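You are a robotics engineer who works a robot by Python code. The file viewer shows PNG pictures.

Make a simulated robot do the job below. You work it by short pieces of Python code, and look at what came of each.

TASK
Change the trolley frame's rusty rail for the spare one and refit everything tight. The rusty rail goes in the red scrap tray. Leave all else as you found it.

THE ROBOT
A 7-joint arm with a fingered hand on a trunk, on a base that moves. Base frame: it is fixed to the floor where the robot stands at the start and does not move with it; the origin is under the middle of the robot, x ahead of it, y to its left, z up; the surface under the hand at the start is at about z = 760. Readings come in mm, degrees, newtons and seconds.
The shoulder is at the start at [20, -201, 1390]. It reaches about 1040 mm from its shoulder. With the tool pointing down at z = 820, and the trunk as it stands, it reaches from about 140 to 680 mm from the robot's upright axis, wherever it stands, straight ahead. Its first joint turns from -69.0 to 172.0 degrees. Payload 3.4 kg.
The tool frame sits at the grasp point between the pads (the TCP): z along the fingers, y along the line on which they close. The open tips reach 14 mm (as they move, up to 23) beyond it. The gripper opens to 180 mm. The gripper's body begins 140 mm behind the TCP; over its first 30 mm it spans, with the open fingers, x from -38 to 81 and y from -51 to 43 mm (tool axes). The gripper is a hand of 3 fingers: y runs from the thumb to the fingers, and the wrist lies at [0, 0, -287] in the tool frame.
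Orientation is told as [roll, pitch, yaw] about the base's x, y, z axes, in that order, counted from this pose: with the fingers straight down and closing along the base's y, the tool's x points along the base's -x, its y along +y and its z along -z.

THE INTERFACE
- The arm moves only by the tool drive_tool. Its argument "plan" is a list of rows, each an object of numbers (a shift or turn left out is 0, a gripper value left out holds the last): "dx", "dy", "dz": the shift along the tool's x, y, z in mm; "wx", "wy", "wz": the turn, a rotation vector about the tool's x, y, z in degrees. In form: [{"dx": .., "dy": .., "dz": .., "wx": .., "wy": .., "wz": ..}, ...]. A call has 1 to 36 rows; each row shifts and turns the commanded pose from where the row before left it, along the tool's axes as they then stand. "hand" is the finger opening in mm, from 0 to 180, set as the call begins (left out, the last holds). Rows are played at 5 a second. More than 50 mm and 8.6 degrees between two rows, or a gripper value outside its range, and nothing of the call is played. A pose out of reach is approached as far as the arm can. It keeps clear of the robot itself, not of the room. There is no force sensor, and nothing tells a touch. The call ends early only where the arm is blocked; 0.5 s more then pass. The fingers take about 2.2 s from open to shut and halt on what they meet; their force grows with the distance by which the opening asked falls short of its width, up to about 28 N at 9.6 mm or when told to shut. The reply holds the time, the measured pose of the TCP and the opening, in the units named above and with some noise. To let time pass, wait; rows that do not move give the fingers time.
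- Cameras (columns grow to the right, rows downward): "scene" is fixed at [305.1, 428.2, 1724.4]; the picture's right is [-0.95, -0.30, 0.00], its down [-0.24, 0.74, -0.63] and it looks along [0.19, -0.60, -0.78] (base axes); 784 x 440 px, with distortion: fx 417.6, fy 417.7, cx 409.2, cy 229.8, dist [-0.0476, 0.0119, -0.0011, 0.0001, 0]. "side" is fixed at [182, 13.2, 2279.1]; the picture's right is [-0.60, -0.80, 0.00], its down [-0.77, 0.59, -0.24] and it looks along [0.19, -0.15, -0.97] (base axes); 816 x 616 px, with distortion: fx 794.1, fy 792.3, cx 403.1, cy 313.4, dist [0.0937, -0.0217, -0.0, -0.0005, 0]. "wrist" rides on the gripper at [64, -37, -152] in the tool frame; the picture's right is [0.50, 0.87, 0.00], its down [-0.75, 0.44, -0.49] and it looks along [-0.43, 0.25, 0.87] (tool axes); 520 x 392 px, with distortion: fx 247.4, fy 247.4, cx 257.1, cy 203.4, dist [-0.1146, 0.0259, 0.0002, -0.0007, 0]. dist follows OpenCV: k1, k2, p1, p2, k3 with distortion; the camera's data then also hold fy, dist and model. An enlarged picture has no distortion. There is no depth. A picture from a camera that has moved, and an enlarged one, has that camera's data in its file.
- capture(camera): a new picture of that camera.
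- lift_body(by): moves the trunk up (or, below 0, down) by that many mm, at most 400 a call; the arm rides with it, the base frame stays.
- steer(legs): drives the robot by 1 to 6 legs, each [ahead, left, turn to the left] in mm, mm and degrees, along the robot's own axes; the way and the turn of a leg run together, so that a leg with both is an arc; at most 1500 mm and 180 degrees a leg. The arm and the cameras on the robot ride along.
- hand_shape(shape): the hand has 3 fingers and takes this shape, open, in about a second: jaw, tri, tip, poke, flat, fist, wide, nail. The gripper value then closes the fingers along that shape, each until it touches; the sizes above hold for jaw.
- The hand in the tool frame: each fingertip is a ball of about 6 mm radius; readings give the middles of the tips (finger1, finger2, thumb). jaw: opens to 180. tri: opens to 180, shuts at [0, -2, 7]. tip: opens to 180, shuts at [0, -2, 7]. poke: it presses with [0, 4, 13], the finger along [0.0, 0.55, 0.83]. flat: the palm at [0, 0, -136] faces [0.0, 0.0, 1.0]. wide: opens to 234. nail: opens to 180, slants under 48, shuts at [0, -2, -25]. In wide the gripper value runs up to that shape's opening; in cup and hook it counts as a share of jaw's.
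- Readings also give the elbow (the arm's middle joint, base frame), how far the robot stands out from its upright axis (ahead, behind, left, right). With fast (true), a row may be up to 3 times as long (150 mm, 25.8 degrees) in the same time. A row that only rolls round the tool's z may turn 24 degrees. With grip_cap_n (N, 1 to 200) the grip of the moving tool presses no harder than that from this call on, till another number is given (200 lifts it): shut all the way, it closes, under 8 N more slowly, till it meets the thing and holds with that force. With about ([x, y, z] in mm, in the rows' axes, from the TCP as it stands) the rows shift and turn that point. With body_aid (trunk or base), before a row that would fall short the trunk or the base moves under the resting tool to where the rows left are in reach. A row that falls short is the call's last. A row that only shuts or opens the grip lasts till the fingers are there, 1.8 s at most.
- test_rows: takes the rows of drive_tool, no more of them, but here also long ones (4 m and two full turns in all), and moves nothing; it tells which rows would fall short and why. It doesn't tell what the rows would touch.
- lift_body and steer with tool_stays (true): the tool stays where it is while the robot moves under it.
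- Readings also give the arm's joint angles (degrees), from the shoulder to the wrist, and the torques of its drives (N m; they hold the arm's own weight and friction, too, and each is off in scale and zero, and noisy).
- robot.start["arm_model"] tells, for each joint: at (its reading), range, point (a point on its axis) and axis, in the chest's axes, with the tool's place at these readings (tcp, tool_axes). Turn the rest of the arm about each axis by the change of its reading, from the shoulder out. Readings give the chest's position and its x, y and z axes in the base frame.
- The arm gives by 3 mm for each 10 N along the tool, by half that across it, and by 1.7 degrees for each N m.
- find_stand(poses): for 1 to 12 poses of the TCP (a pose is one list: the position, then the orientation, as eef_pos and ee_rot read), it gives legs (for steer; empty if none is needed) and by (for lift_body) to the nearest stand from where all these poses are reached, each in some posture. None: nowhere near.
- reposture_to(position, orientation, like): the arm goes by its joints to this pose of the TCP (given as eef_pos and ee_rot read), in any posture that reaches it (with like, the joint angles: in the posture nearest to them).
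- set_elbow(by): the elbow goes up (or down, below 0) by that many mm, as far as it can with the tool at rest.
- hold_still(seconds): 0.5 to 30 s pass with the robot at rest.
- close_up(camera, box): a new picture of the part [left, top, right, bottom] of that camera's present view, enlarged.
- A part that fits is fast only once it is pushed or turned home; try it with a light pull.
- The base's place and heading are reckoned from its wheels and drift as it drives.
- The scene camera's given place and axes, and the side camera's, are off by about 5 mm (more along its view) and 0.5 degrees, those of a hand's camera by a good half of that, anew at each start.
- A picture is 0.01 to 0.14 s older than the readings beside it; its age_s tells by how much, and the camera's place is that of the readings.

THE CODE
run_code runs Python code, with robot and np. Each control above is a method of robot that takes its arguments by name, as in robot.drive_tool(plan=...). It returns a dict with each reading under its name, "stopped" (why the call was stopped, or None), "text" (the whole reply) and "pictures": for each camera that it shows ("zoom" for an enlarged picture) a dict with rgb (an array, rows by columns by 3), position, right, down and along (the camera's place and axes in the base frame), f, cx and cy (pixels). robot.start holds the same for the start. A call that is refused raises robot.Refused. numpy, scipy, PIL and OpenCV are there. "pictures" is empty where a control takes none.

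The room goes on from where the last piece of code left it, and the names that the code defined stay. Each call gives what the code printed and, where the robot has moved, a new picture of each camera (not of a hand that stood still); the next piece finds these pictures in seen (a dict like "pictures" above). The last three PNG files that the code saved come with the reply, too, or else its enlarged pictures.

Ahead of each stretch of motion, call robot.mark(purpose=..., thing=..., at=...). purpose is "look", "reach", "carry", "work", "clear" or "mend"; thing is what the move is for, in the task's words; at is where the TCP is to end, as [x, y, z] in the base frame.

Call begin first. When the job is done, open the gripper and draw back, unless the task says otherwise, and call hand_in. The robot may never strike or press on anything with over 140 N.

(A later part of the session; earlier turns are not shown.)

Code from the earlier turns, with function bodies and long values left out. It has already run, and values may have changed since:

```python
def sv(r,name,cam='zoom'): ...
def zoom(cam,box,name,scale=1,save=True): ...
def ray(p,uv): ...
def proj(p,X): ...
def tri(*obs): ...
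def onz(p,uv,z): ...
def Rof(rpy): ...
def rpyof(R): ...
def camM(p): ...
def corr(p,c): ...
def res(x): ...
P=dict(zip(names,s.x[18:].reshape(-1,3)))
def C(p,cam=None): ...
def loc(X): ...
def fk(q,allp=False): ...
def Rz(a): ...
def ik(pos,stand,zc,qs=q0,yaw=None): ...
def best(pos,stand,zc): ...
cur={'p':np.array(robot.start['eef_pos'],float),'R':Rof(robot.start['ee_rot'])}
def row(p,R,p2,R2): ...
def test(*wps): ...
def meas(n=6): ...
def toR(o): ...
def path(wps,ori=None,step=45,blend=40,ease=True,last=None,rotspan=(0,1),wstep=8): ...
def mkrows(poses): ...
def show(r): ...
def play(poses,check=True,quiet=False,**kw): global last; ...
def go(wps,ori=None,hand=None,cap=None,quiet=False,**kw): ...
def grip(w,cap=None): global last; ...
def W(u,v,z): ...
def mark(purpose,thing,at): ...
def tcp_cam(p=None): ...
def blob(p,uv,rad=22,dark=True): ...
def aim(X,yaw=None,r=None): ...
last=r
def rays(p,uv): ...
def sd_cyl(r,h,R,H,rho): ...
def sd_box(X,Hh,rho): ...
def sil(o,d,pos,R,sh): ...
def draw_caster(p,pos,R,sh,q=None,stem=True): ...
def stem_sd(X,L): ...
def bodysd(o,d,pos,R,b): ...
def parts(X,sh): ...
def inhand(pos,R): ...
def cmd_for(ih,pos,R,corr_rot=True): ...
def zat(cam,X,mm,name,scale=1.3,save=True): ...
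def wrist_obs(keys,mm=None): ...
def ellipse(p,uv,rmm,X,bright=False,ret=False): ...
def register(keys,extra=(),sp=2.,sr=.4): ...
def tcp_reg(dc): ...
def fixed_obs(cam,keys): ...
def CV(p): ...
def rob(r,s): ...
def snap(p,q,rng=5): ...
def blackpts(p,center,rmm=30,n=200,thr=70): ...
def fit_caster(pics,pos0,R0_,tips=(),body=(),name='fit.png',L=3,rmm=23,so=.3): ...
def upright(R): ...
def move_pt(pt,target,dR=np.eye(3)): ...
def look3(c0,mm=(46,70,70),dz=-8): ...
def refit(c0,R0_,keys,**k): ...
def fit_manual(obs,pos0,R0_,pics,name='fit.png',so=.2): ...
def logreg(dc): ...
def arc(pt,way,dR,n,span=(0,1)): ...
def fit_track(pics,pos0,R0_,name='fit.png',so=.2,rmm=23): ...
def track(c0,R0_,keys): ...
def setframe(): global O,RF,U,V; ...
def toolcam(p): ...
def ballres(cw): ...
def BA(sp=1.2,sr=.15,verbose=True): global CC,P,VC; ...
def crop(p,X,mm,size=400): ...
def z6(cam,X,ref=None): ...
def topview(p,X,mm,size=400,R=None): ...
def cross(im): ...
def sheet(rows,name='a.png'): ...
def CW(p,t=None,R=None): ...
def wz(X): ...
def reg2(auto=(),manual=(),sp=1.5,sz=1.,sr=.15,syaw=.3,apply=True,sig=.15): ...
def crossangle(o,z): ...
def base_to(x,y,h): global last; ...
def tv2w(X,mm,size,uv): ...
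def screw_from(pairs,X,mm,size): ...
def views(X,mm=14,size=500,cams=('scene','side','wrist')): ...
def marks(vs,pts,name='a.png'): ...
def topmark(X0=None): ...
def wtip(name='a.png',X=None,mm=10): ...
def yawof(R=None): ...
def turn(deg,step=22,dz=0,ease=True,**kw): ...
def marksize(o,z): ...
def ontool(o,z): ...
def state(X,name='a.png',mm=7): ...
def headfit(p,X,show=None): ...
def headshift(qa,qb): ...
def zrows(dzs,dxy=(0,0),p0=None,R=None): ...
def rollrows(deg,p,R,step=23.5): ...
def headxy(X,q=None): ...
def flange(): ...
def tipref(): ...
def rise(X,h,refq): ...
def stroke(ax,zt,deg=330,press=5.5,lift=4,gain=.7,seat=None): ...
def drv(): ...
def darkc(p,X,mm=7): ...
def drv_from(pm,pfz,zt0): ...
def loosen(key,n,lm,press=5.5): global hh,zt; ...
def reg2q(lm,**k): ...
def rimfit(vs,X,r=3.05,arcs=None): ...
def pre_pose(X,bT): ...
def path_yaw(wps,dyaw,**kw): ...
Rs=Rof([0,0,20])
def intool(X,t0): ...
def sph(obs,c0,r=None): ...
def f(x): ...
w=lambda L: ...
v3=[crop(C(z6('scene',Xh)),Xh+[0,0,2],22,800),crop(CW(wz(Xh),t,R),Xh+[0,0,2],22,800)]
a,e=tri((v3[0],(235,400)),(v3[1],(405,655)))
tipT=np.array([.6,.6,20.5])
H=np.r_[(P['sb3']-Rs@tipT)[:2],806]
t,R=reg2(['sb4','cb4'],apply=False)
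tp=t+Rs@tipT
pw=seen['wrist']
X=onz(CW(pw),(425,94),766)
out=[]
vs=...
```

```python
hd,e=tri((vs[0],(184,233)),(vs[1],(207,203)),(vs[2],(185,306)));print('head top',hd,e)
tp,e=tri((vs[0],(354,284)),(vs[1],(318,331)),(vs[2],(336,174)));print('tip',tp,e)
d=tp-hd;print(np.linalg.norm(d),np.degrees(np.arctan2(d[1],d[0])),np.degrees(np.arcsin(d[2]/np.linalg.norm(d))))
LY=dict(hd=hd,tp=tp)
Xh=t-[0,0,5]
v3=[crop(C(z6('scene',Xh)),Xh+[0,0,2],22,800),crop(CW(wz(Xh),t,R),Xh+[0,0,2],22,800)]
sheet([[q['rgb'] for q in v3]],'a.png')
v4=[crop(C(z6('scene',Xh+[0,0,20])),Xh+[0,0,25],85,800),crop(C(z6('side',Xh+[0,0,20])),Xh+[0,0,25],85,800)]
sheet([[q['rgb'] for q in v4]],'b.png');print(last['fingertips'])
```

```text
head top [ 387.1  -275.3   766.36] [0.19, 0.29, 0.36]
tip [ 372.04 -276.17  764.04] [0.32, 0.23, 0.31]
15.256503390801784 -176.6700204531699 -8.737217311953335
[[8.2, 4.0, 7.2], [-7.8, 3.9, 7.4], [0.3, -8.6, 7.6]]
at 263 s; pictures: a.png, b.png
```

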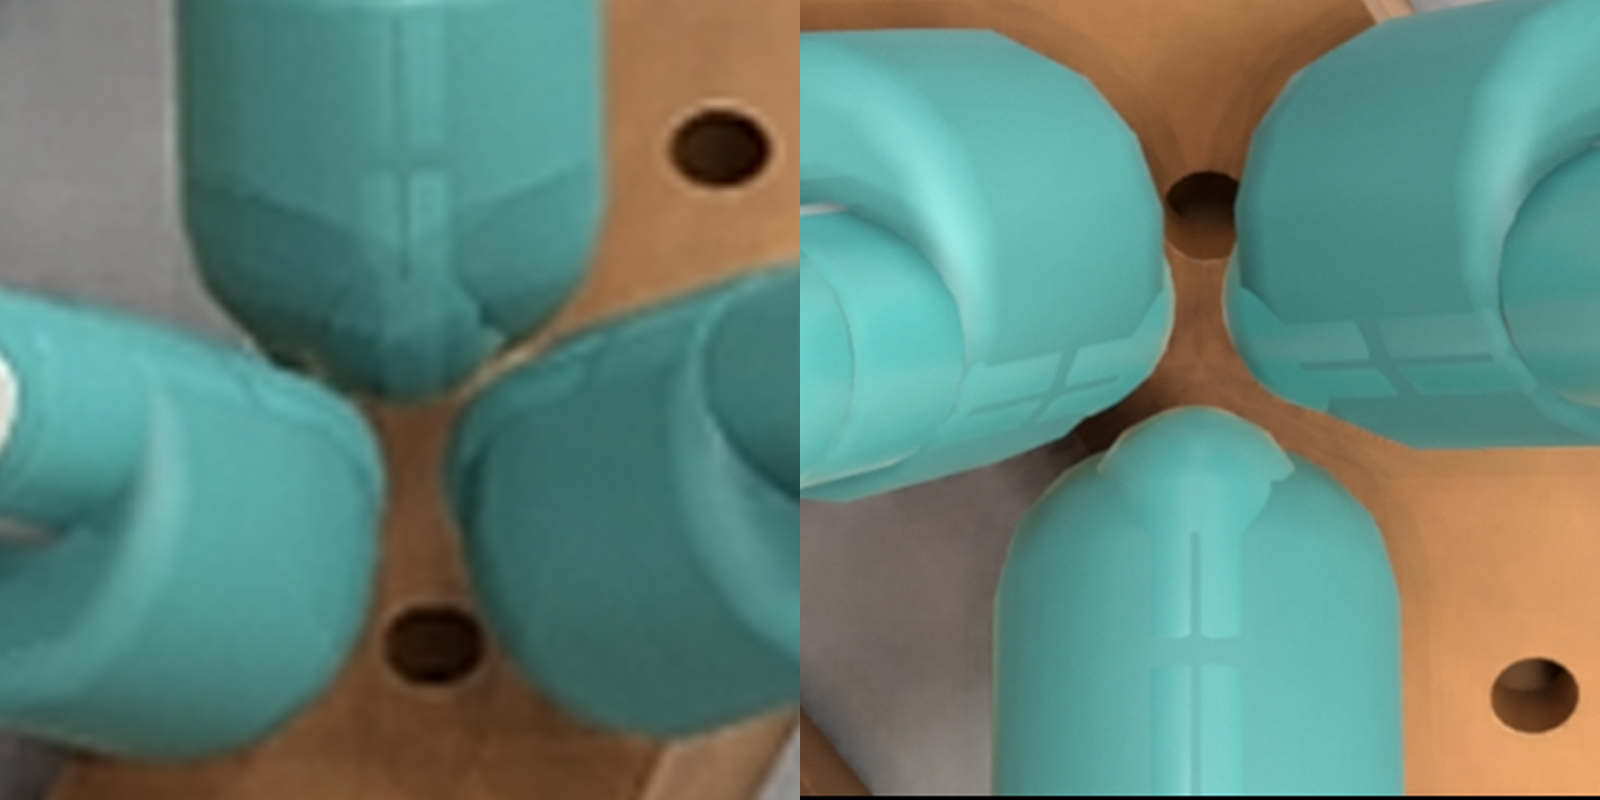

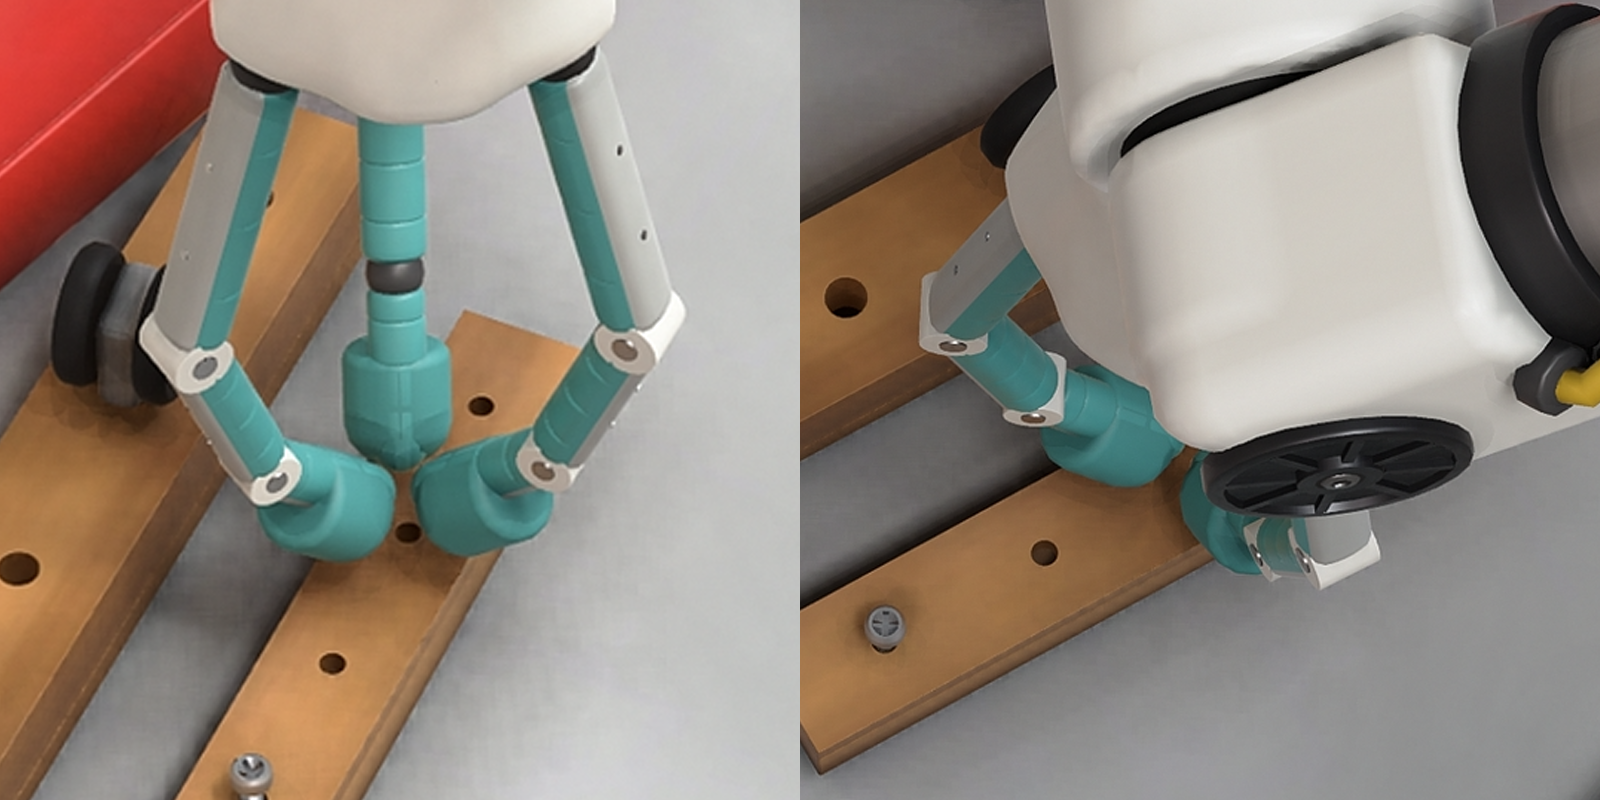

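```python
ax=(LY['tp']-LY['hd']);ax/=np.linalg.norm(ax);hc=LY['hd']+ax*2
print(hc)
Rn=Rof([0,0,-26.7])
mark('mend','dropped right screw',[hc[0],hc[1],770])
go([[515,-312,860],[hc[0],hc[1],850]],Rn,step=40,blend=40,rotspan=(.25,1))
last=r=robot.hand_shape(shape='nail');print(r['text'])
```

```text
[ 385.12 -275.41  766.05]
t 265.3 pos [ 387.8 -272.9  851.9] d [2.68 2.51 1.9 ] rot [-0.1, -0.3, -26.5] w 4.7 stop None
   q [76.3, 64.7, -123.2, 130.2, 51.7, -61.9, 14.5] tq [8.13, 3.82, 6.79, 3.38, -0.96, -0.06, -0.02] chest [30.5, -11.9, 1389.2]
time: 266.2
eef_pos: [387.8, -273.0, 851.7]
ee_rot: [-0.1, -0.3, -26.5]
gripper_width: 177.8
shape: nail
fingertips: [[77.6, 45.0, 8.8], [-75.3, 42.9, 11.3], [-0.6, -88.5, 9.0]]
joint angles: [76.3, 64.7, -123.2, 130.2, 51.7, -61.9, 14.4]
joint torques: [8.71, 4.27, 6.91, 3.68, -0.88, -0.06, 0.01]
elbow: [228.5, -542.1, 1329.3]
trunk travel left (down, up): [-498.0, 44.0]
robot x, y, heading: [28.6, -6.6, 0.0]
stands out: [454.0, 279.0, 246.0, 623.0]
chest position: [30.6, -11.9, 1389.2]
chest axes: [[1.0, 0.0052, -0.0033], [-0.0052, 1.0, 0.0051], [0.0033, -0.005, 1.0]]
at 266 s; pictures: scene, wrist, side
```

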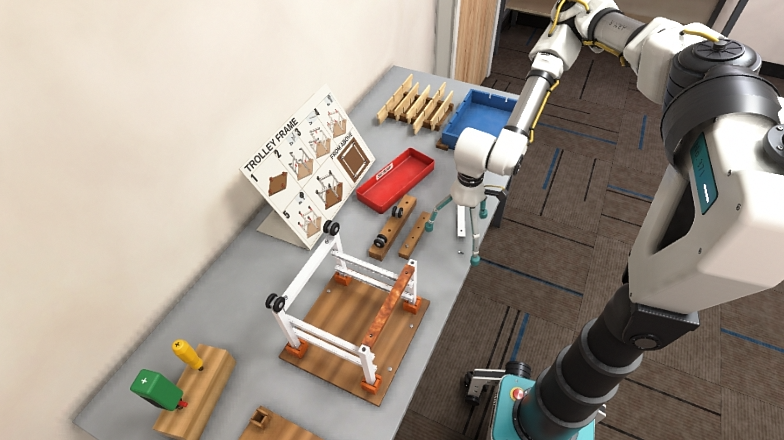

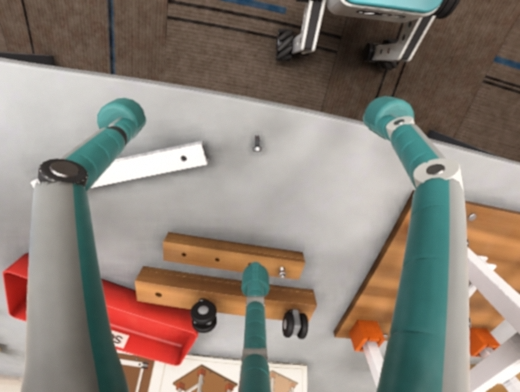

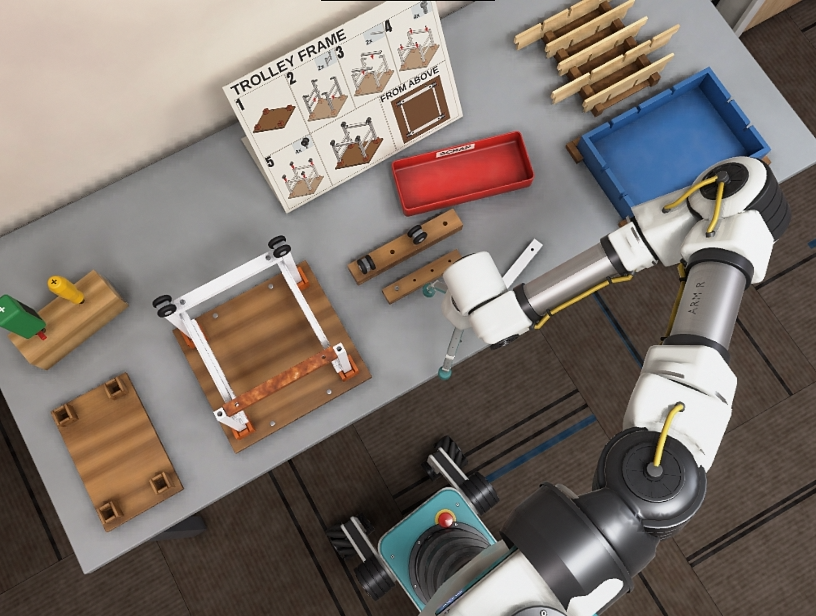

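```python
ft=[cur['p']+cur['R']@np.array(f) for f in last['fingertips']];rows=[]
for cam in ('scene','side'):
    rows.append([crop(C(z6(cam,f)),f+[0,0,8],28,500)['rgb'] for f in ft])
sheet(rows,'a.png')
```

```text
at 266 s; pictures: a.png
```

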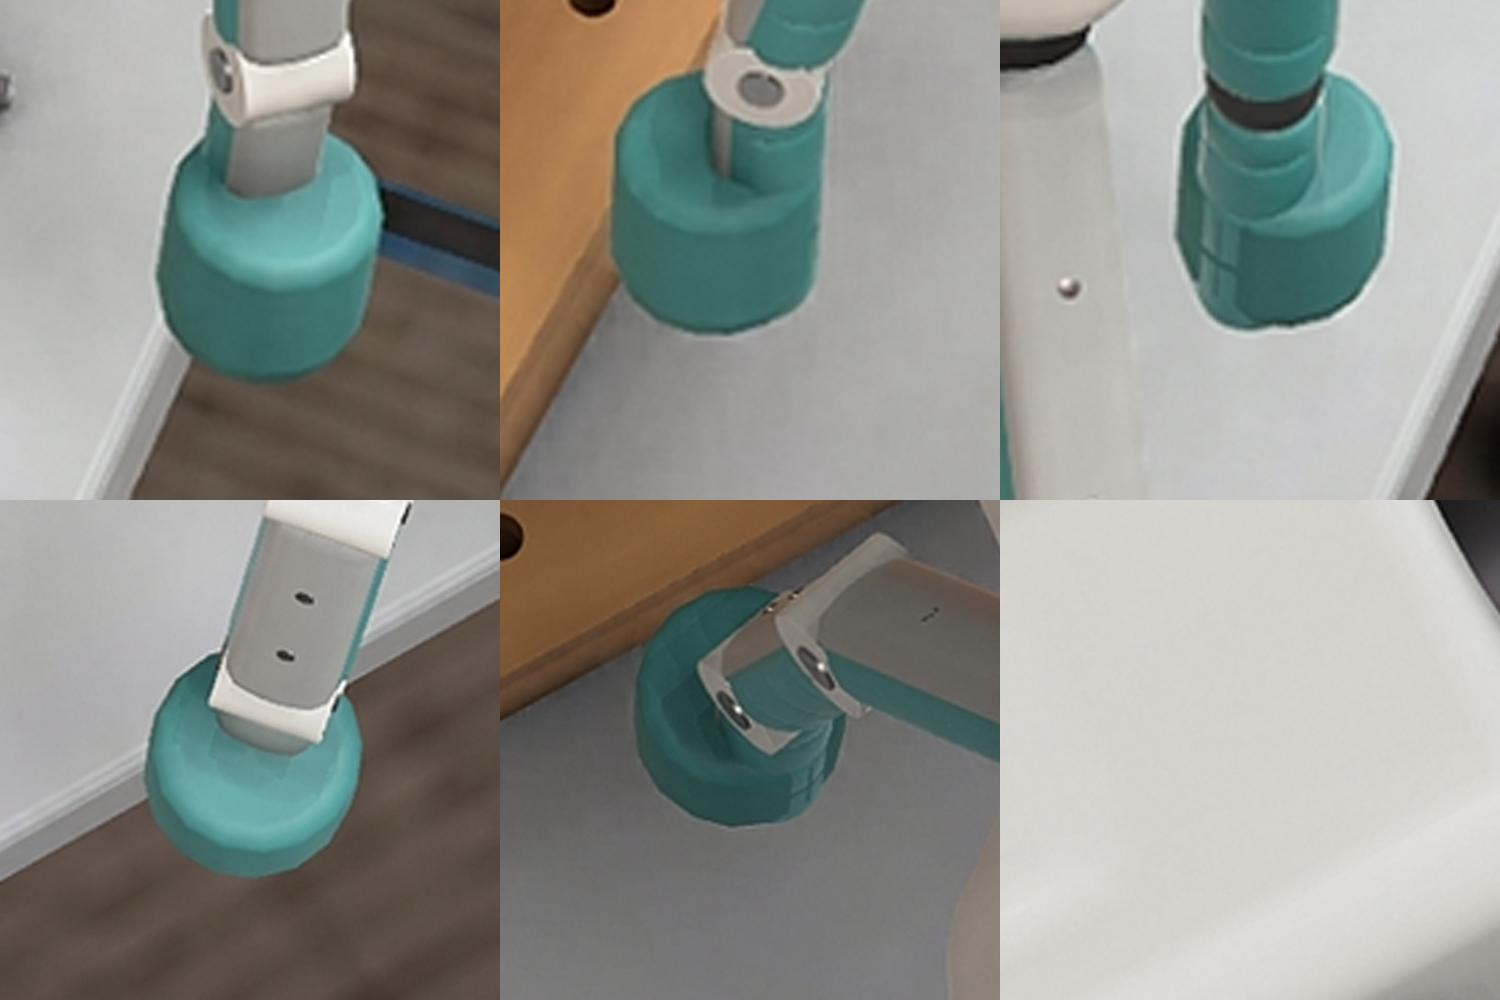

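```python
go([[hc[0],hc[1],806]],Rn,hand=20,step=8)
print(last['fingertips'])
ft=[cur['p']+cur['R']@np.array(f) for f in last['fingertips']];X=np.mean(ft,0)
vs=[crop(C(z6('scene',X)),X+[0,0,8],60,800),crop(CW(zoom('wrist',[170,110,345,280],'tmp',1,False)),X,40,800)]
sheet([[q['rgb'] for q in vs]],'a.png')
```

```text
t 268.5 pos [ 388.5 -273.3  806.2] d [3.38 2.11 0.2 ] rot [-0.1, -0.2, -26.5] w 27.0 stop None
   q [71.3, 61.2, -124.4, 123.9, 47.8, -57.0, 15.8] tq [8.66, 5.37, 6.47, 3.65, -0.89, -0.09, -0.02] chest [30.2, -12.4, 1392.9]
[[18.3, 10.2, -25.3], [-17.8, 9.7, -24.8], [0.1, -19.1, -25.4]]
at 269 s; pictures: scene, wrist, side, a.png
```

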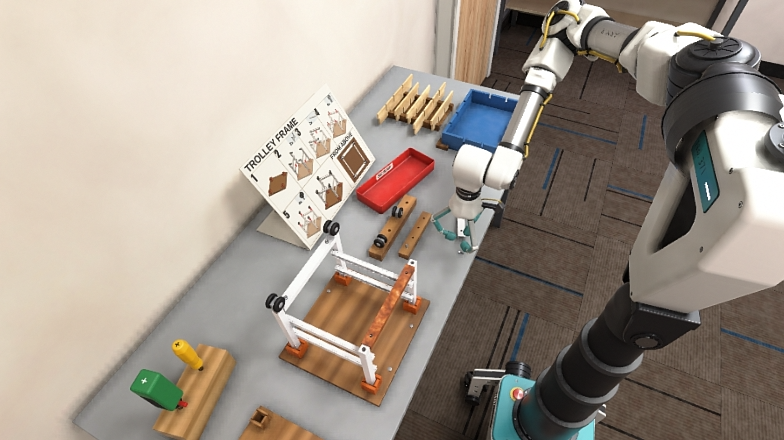

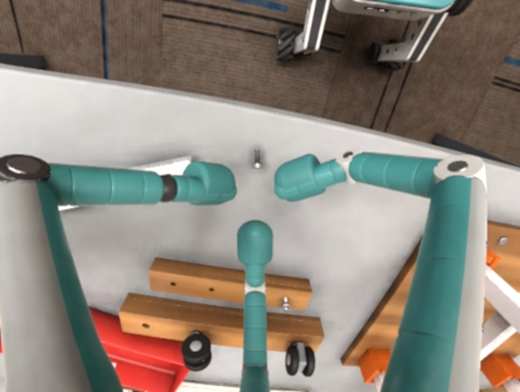

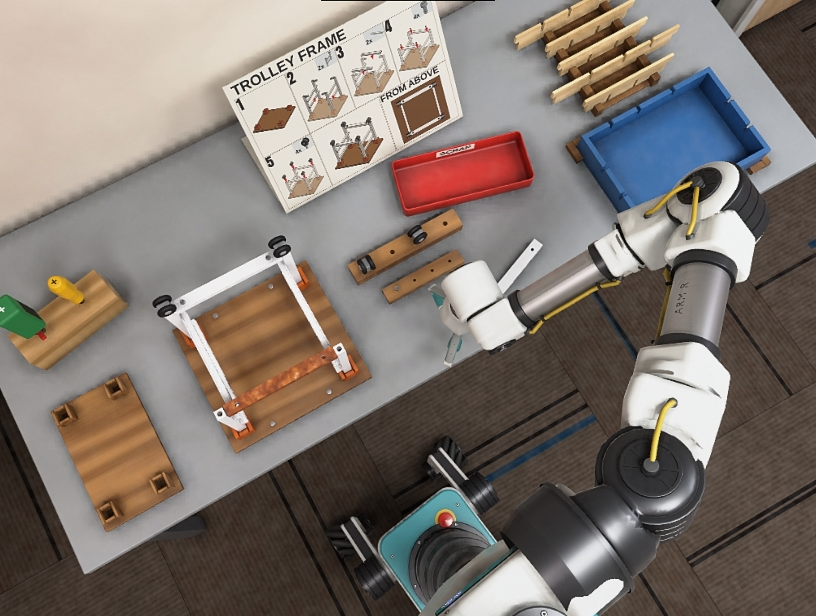

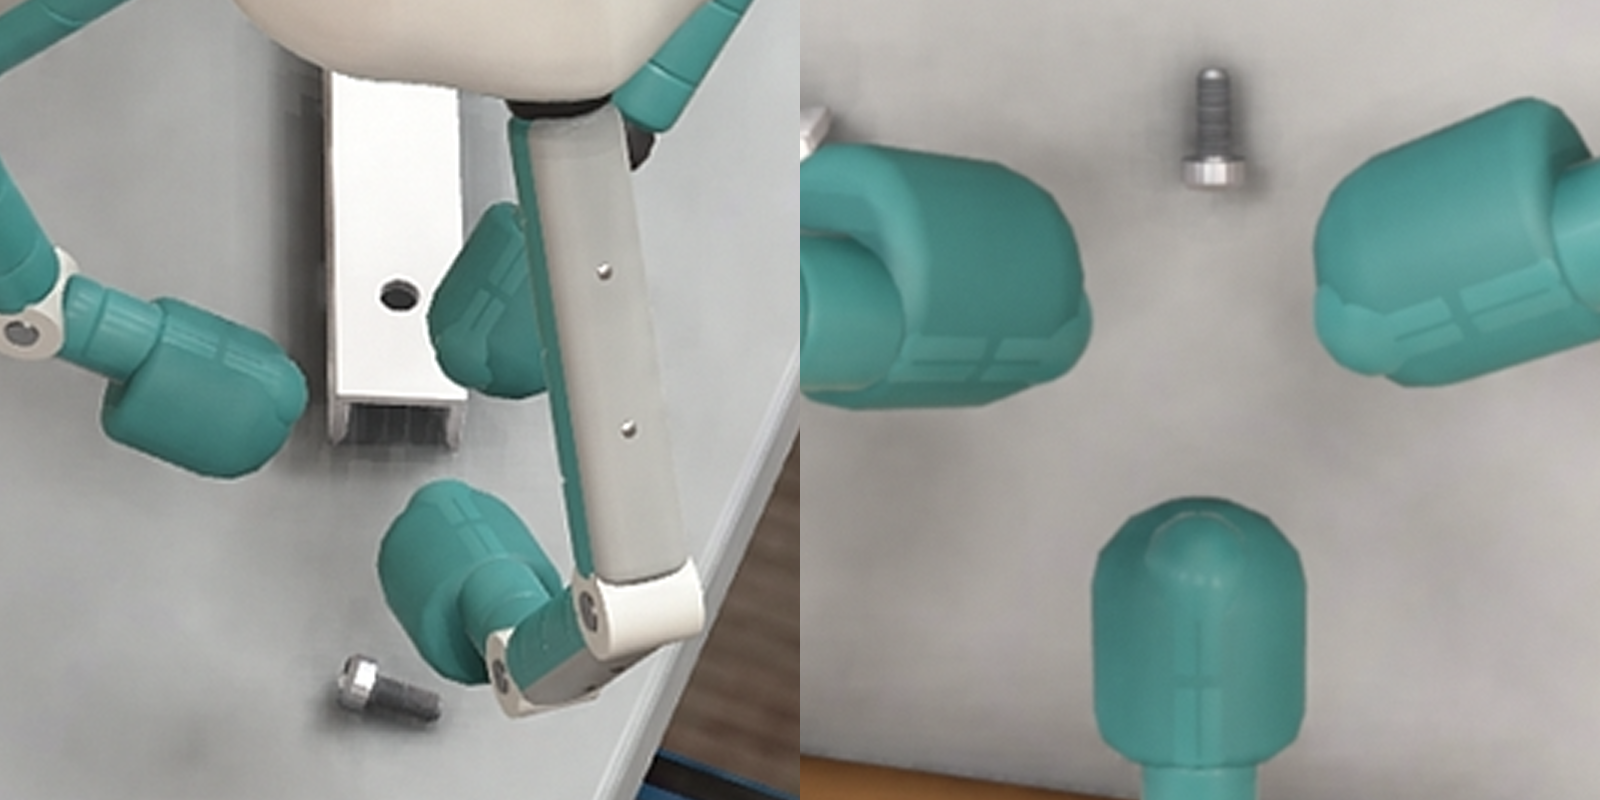

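```python
LT=['sp1','sb2','sb3','sb4','cb2','cb4']
q=CW(seen['wrist']);print({k:proj(q,P[k]).round() for k in LT})
t,R=reg2(['sb2','sb3','cb4','sb4'],apply=False)
cur['p']=t.copy()
tgN=np.r_[(hc+ax*0.7)[:2]-0.3*Rn[:2,1],0]
go([tgN+[0,0,775],tgN+[0,0,757]],Rn,step=15,blend=10)
print(last['fingertips'])
def lookS(X,name='a.png',mm=(30,20),t=None,R=None):
    vs=[crop(C(z6('scene',X)),X,mm[0],700),crop(CW(wz(X),t,R),X,mm[1],700)]
    sheet([[q['rgb'] for q in vs]],name);return vs
vs=lookS(hc+[0,0,6]);q=CW(seen['wrist']);print({k:proj(q,P[k]).round() for k in LT})
```

```text
{'sp1': array([168., 178.]), 'sb2': array([247., 295.]), 'sb3': array([210., 290.]), 'sb4': array([171., 284.]), 'cb2': array([246., 340.]), 'cb4': array([144., 326.])}
bad sb2 1.04
reg [ 0.07 -1.63  0.27 -0.06 -0.06 -0.08] res [-0.05 -0.05 -0.02  0.03  0.05  0.02] -> [ 385.2  -277.05  806.27] [ -0.03  -0.08 -26.78]
t 270.1 pos [ 385.6 -273.3  756.8] d [ 1.3   2.42 -0.2 ] rot [-0.2, -0.2, -26.5] w 19.6 stop None
   q [65.7, 57.5, -124.3, 117.2, 44.3, -52.8, 17.2] tq [8.8, 6.12, 6.46, 3.41, -0.87, 0.06, 0.02] chest [30.4, -12.3, 1392.9]
[[13.7, 7.7, -25.0], [-14.1, 8.1, -25.0], [-0.6, -16.0, -24.6]]
{'sp1': array([145., 209.]), 'sb2': array([246., 338.]), 'sb3': array([201., 333.]), 'sb4': array([156., 327.]), 'cb2': array([244., 383.]), 'cb4': array([128., 369.])}
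at 270 s; pictures: scene, wrist, side, a.png
```

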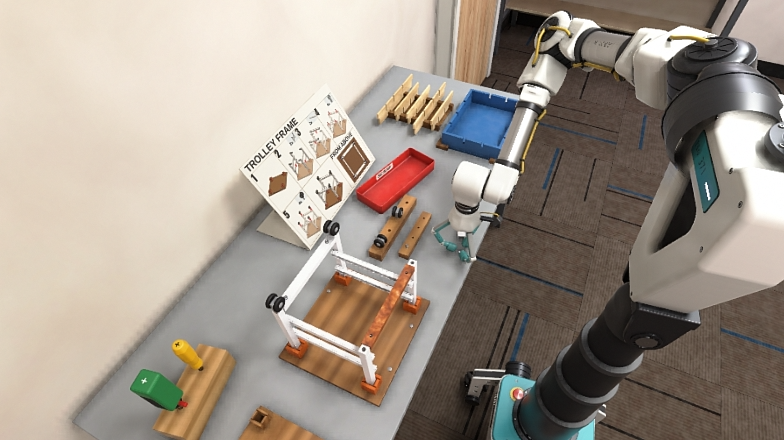

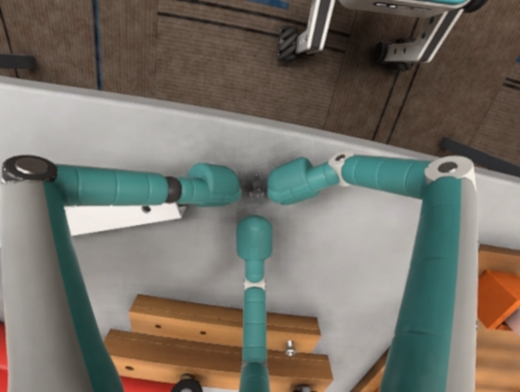

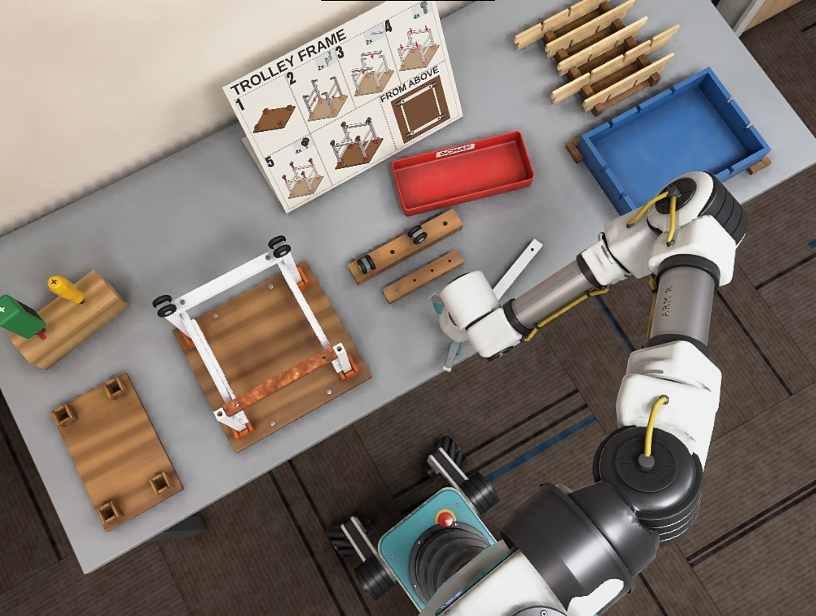

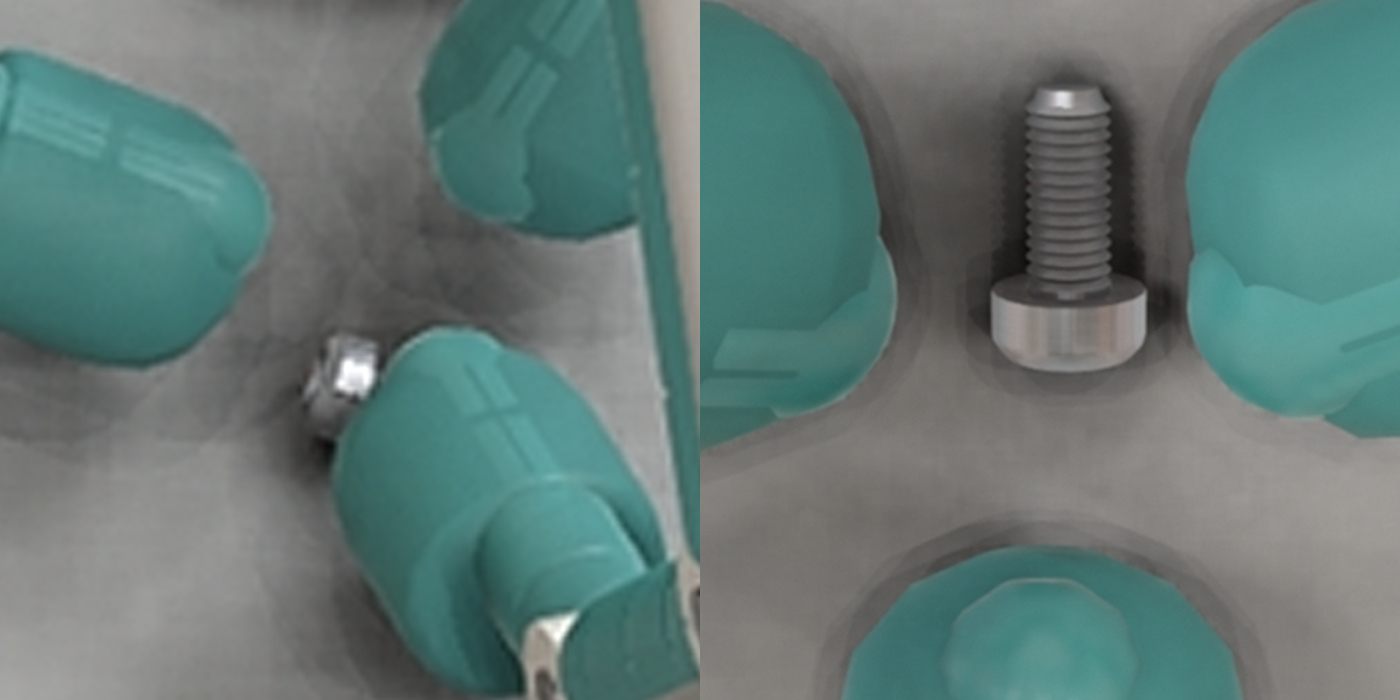

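```python
LT=['sb3','sb4','sp1']
t,R=reg2(LT,apply=False)
cur['p']=t.copy()
go([tgN+[0,0,749.5]],Rn,step=4);print(last['fingertips'])
t,R=reg2(LT,apply=False)
vs=lookS(hc+[0,0,3],t=t,R=R)
```

```text
reg [ 0.46 -1.27  0.18 -0.06  0.04 -0.11] res [ 0.1  -0.07 -0.12  0.03  0.01  0.05] -> [ 384.76 -276.99  757.18] [ -0.07   0.   -26.81]
t 271.1 pos [ 386.6 -271.3  749.7] d [2.3  4.42 0.2 ] rot [-0.1, -0.3, -26.4] w 19.6 stop None
   q [64.8, 56.7, -124.1, 115.8, 44.0, -52.1, 17.5] tq [8.88, 6.33, 6.26, 3.18, -0.9, 0.04, 0.02] chest [30.3, -12.3, 1392.9]
[[13.7, 7.7, -25.0], [-14.1, 8.1, -25.0], [-0.6, -16.0, -24.6]]
reg [ 1.51  0.43 -0.47 -0.05  0.08 -0.12] res [ 0.1  -0.07 -0.13  0.01  0.04  0.07] -> [ 385.81 -275.3   749.03] [ -0.08   0.05 -26.82]
at 271 s; pictures: scene, wrist, side, a.png
```

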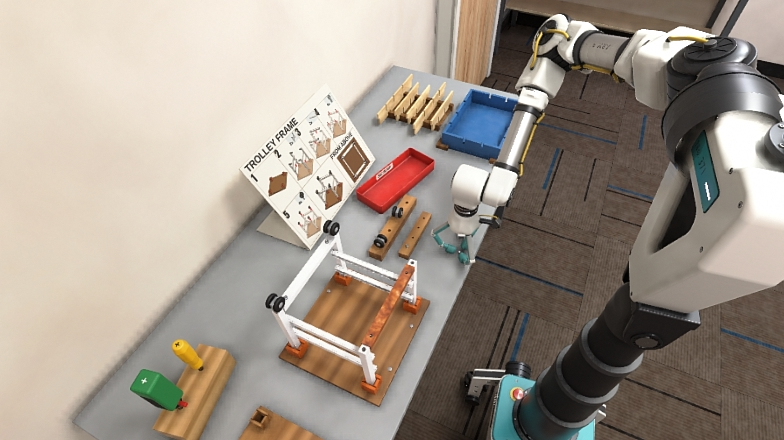

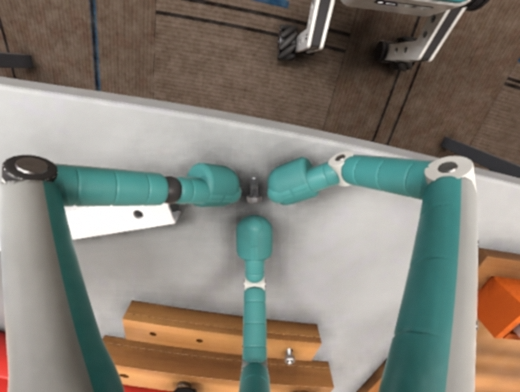

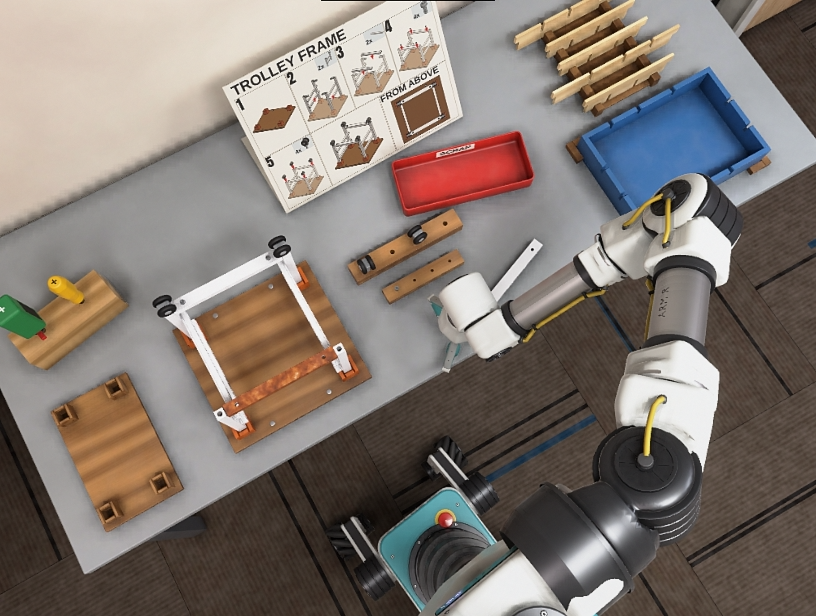

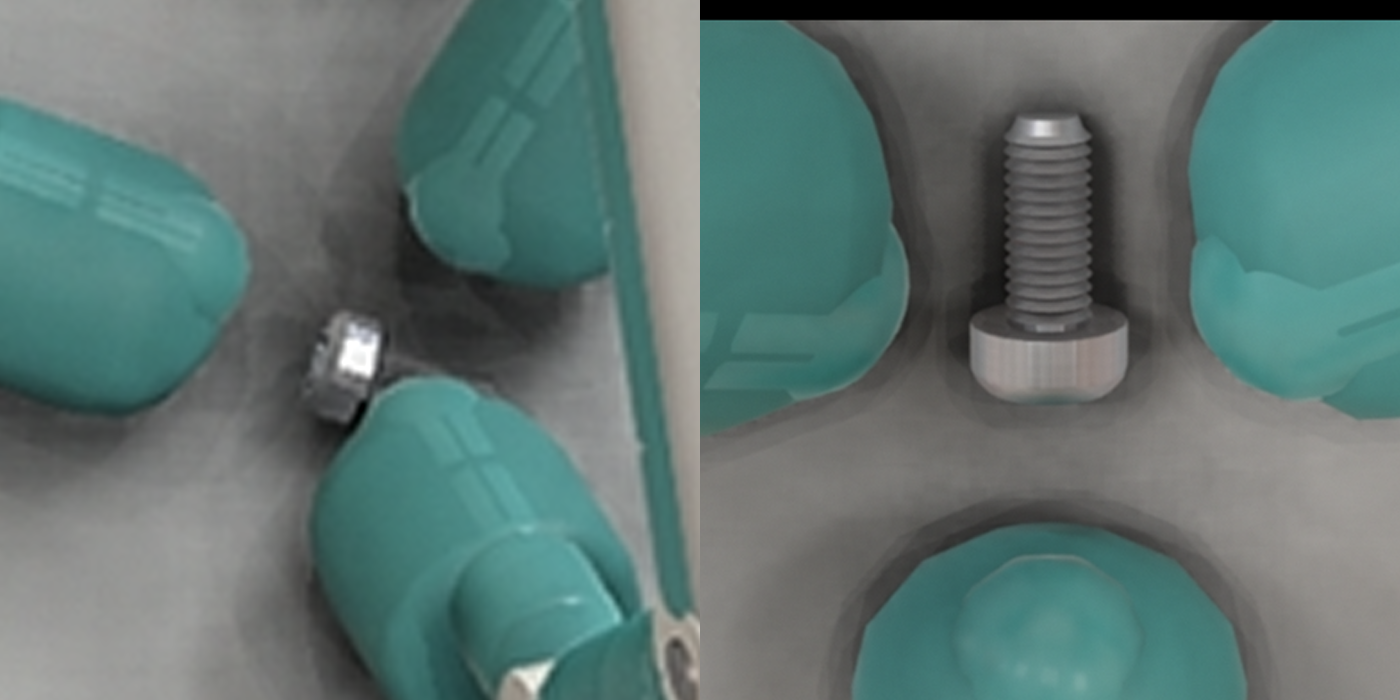

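```python
go([cur['p']+[-.7,-.2,-5.0]],Rn,step=3);print(last['fingertips'])
t,R=reg2(LT,apply=False)
vs=lookS(hc+[0,0,3],t=t,R=R)
```

```text
t 272.3 pos [ 384.7 -270.7  744.5] d [1.1  5.22 0.  ] rot [-0.1, -0.3, -26.4] w 19.6 stop None
   q [64.0, 56.3, -124.1, 115.1, 43.4, -51.7, 17.8] tq [9.47, 6.43, 6.27, 3.18, -0.63, -0.05, -0.06] chest [30.3, -12.2, 1392.9]
[[13.7, 7.7, -25.0], [-14.1, 8.1, -25.0], [-0.6, -16.0, -24.6]]
reg [ 0.57  1.01 -0.95 -0.02  0.08 -0.13] res [ 0.07 -0.04 -0.09 -0.01  0.03  0.05] -> [ 384.16 -274.91  743.55] [ -0.06   0.07 -26.83]
at 272 s; pictures: scene, wrist, side, a.png
```

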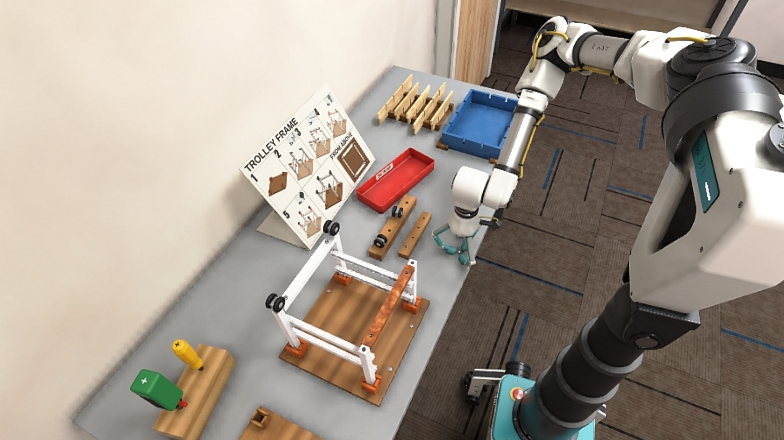

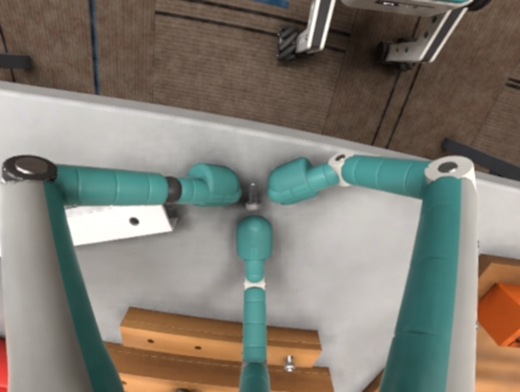

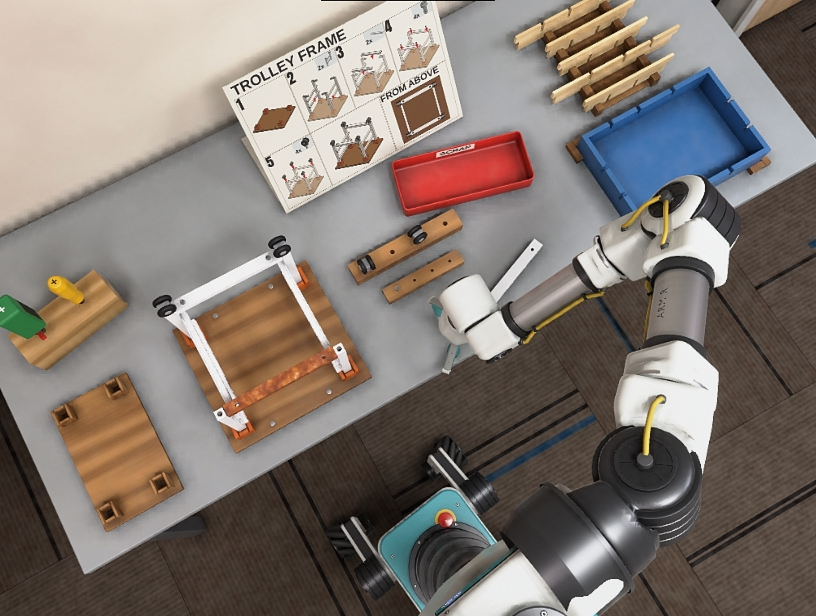

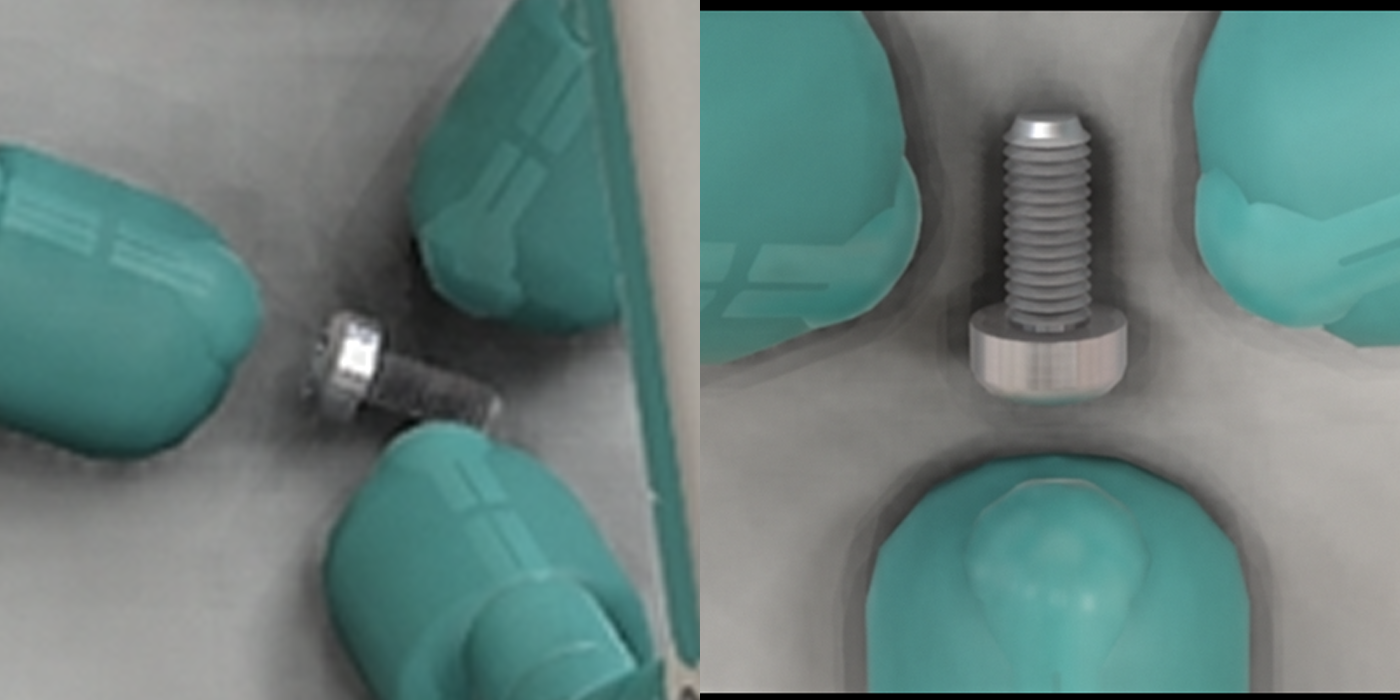

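```python
def itn(X): return Rn.T@(X-t)
a,e=tri((vs[0],(528,155)),(vs[1],(42,282)));print('thumb cross',a,itn(a),e)
w=lambda L:[(a-700,b) for a,b in L]
x,e=sph([(vs[0],[(232,255),(250,280),(262,315),(252,348),(232,366)]),(vs[1],w([(972,550),(985,512),(1020,484),(1060,479),(1100,490),(1135,520),(1145,560)]))],t+Rn@[-14,8,-27]);print('f2',x,itn(x[:3]),e)
x,e=sph([(vs[0],[(388,455),(410,430),(440,421),(470,428),(490,442)]),(vs[1],w([(1198,185),(1196,220),(1210,270),(1245,310),(1290,326),(1320,326)]))],t+Rn@[14,8,-27]);print('f1',x,itn(x[:3]),e)
x,e=sph([(vs[0],[(420,240),(428,275),(450,302),(480,314),(505,315)]),(vs[1],w([(910,165),(920,215),(912,262),(885,300),(845,323)]))],t+Rn@[0,-16,-27]);print('th',x,itn(x[:3]),e)
v5=[crop(C(z6('scene',hc)),hc+[22,0,8],40,900)]
sheet([[q['rgb'] for q in v5]],'a.png')
```

```text
thumb cross [ 374.51 -291.17  781.43] [  1.32 -18.87 -37.88] [0.5, 0.5]
f2 [ 398.03 -274.31  771.43    5.21] [-12.12   6.77 -27.88] 0.5236846589655366
f1 [ 374.42 -261.52  770.39    6.44] [ 14.72   7.58 -26.84] 0.9011742583447937
th [ 375.6  -289.82  770.59    6.99] [  0.95 -17.17 -27.04] 0.4498806857321549
at 272 s; pictures: a.png
```

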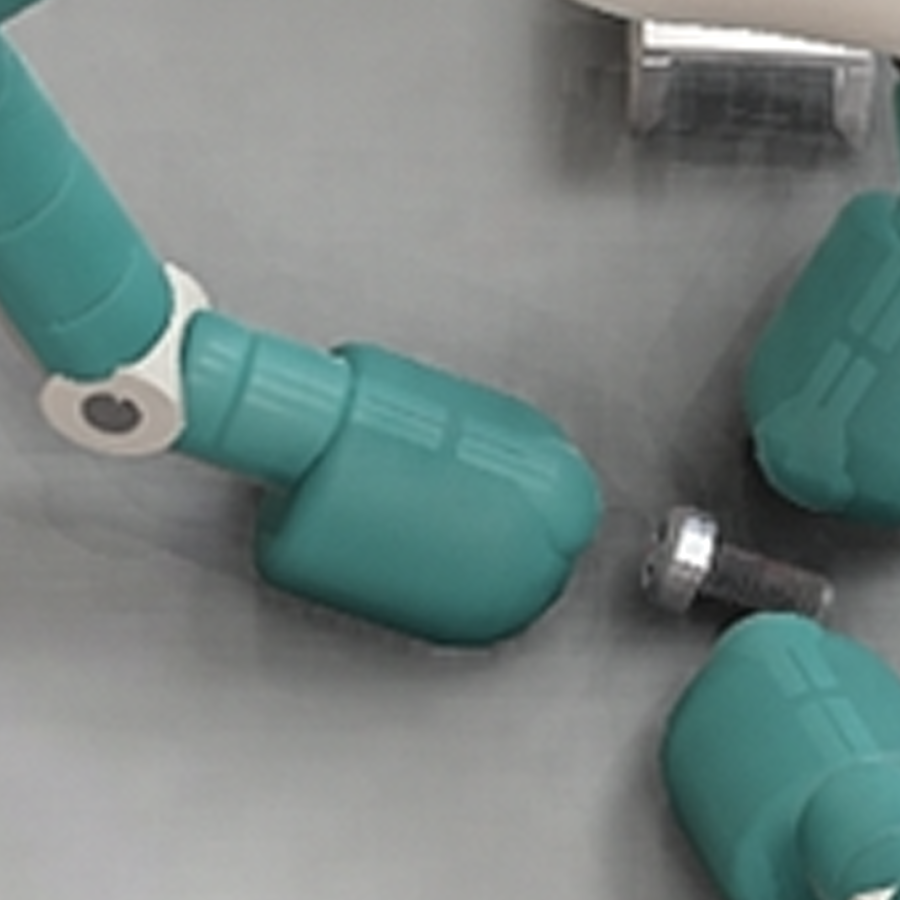

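```python
go([cur['p']+[.2,-.5,-2.5]],Rn,step=3);print(last['fingertips'])
t,R=reg2(LT,apply=False)
vs=lookS(hc+[0,0,3],t=t,R=R)
```

```text
t 272.8 pos [ 385.7 -271.2  743.8] d [1.9  5.22 1.8 ] rot [-0.1, -0.3, -26.4] w 19.6 stop None
   q [63.9, 56.3, -124.1, 115.0, 43.3, -51.6, 17.8] tq [8.72, 6.44, 5.95, 3.24, -0.87, 0.03, 0.03] chest [30.3, -12.3, 1392.9]
[[13.7, 7.7, -25.0], [-14.1, 8.1, -25.0], [-0.6, -16.0, -24.6]]
reg [ 0.54  1.18  0.23 -0.07  0.   -0.1 ] res [ 0.1  -0.04 -0.12  0.02  0.03  0.03] -> [ 384.34 -275.24  742.23] [ -0.06  -0.03 -26.8 ]
at 273 s; pictures: scene, wrist, side, a.png
```

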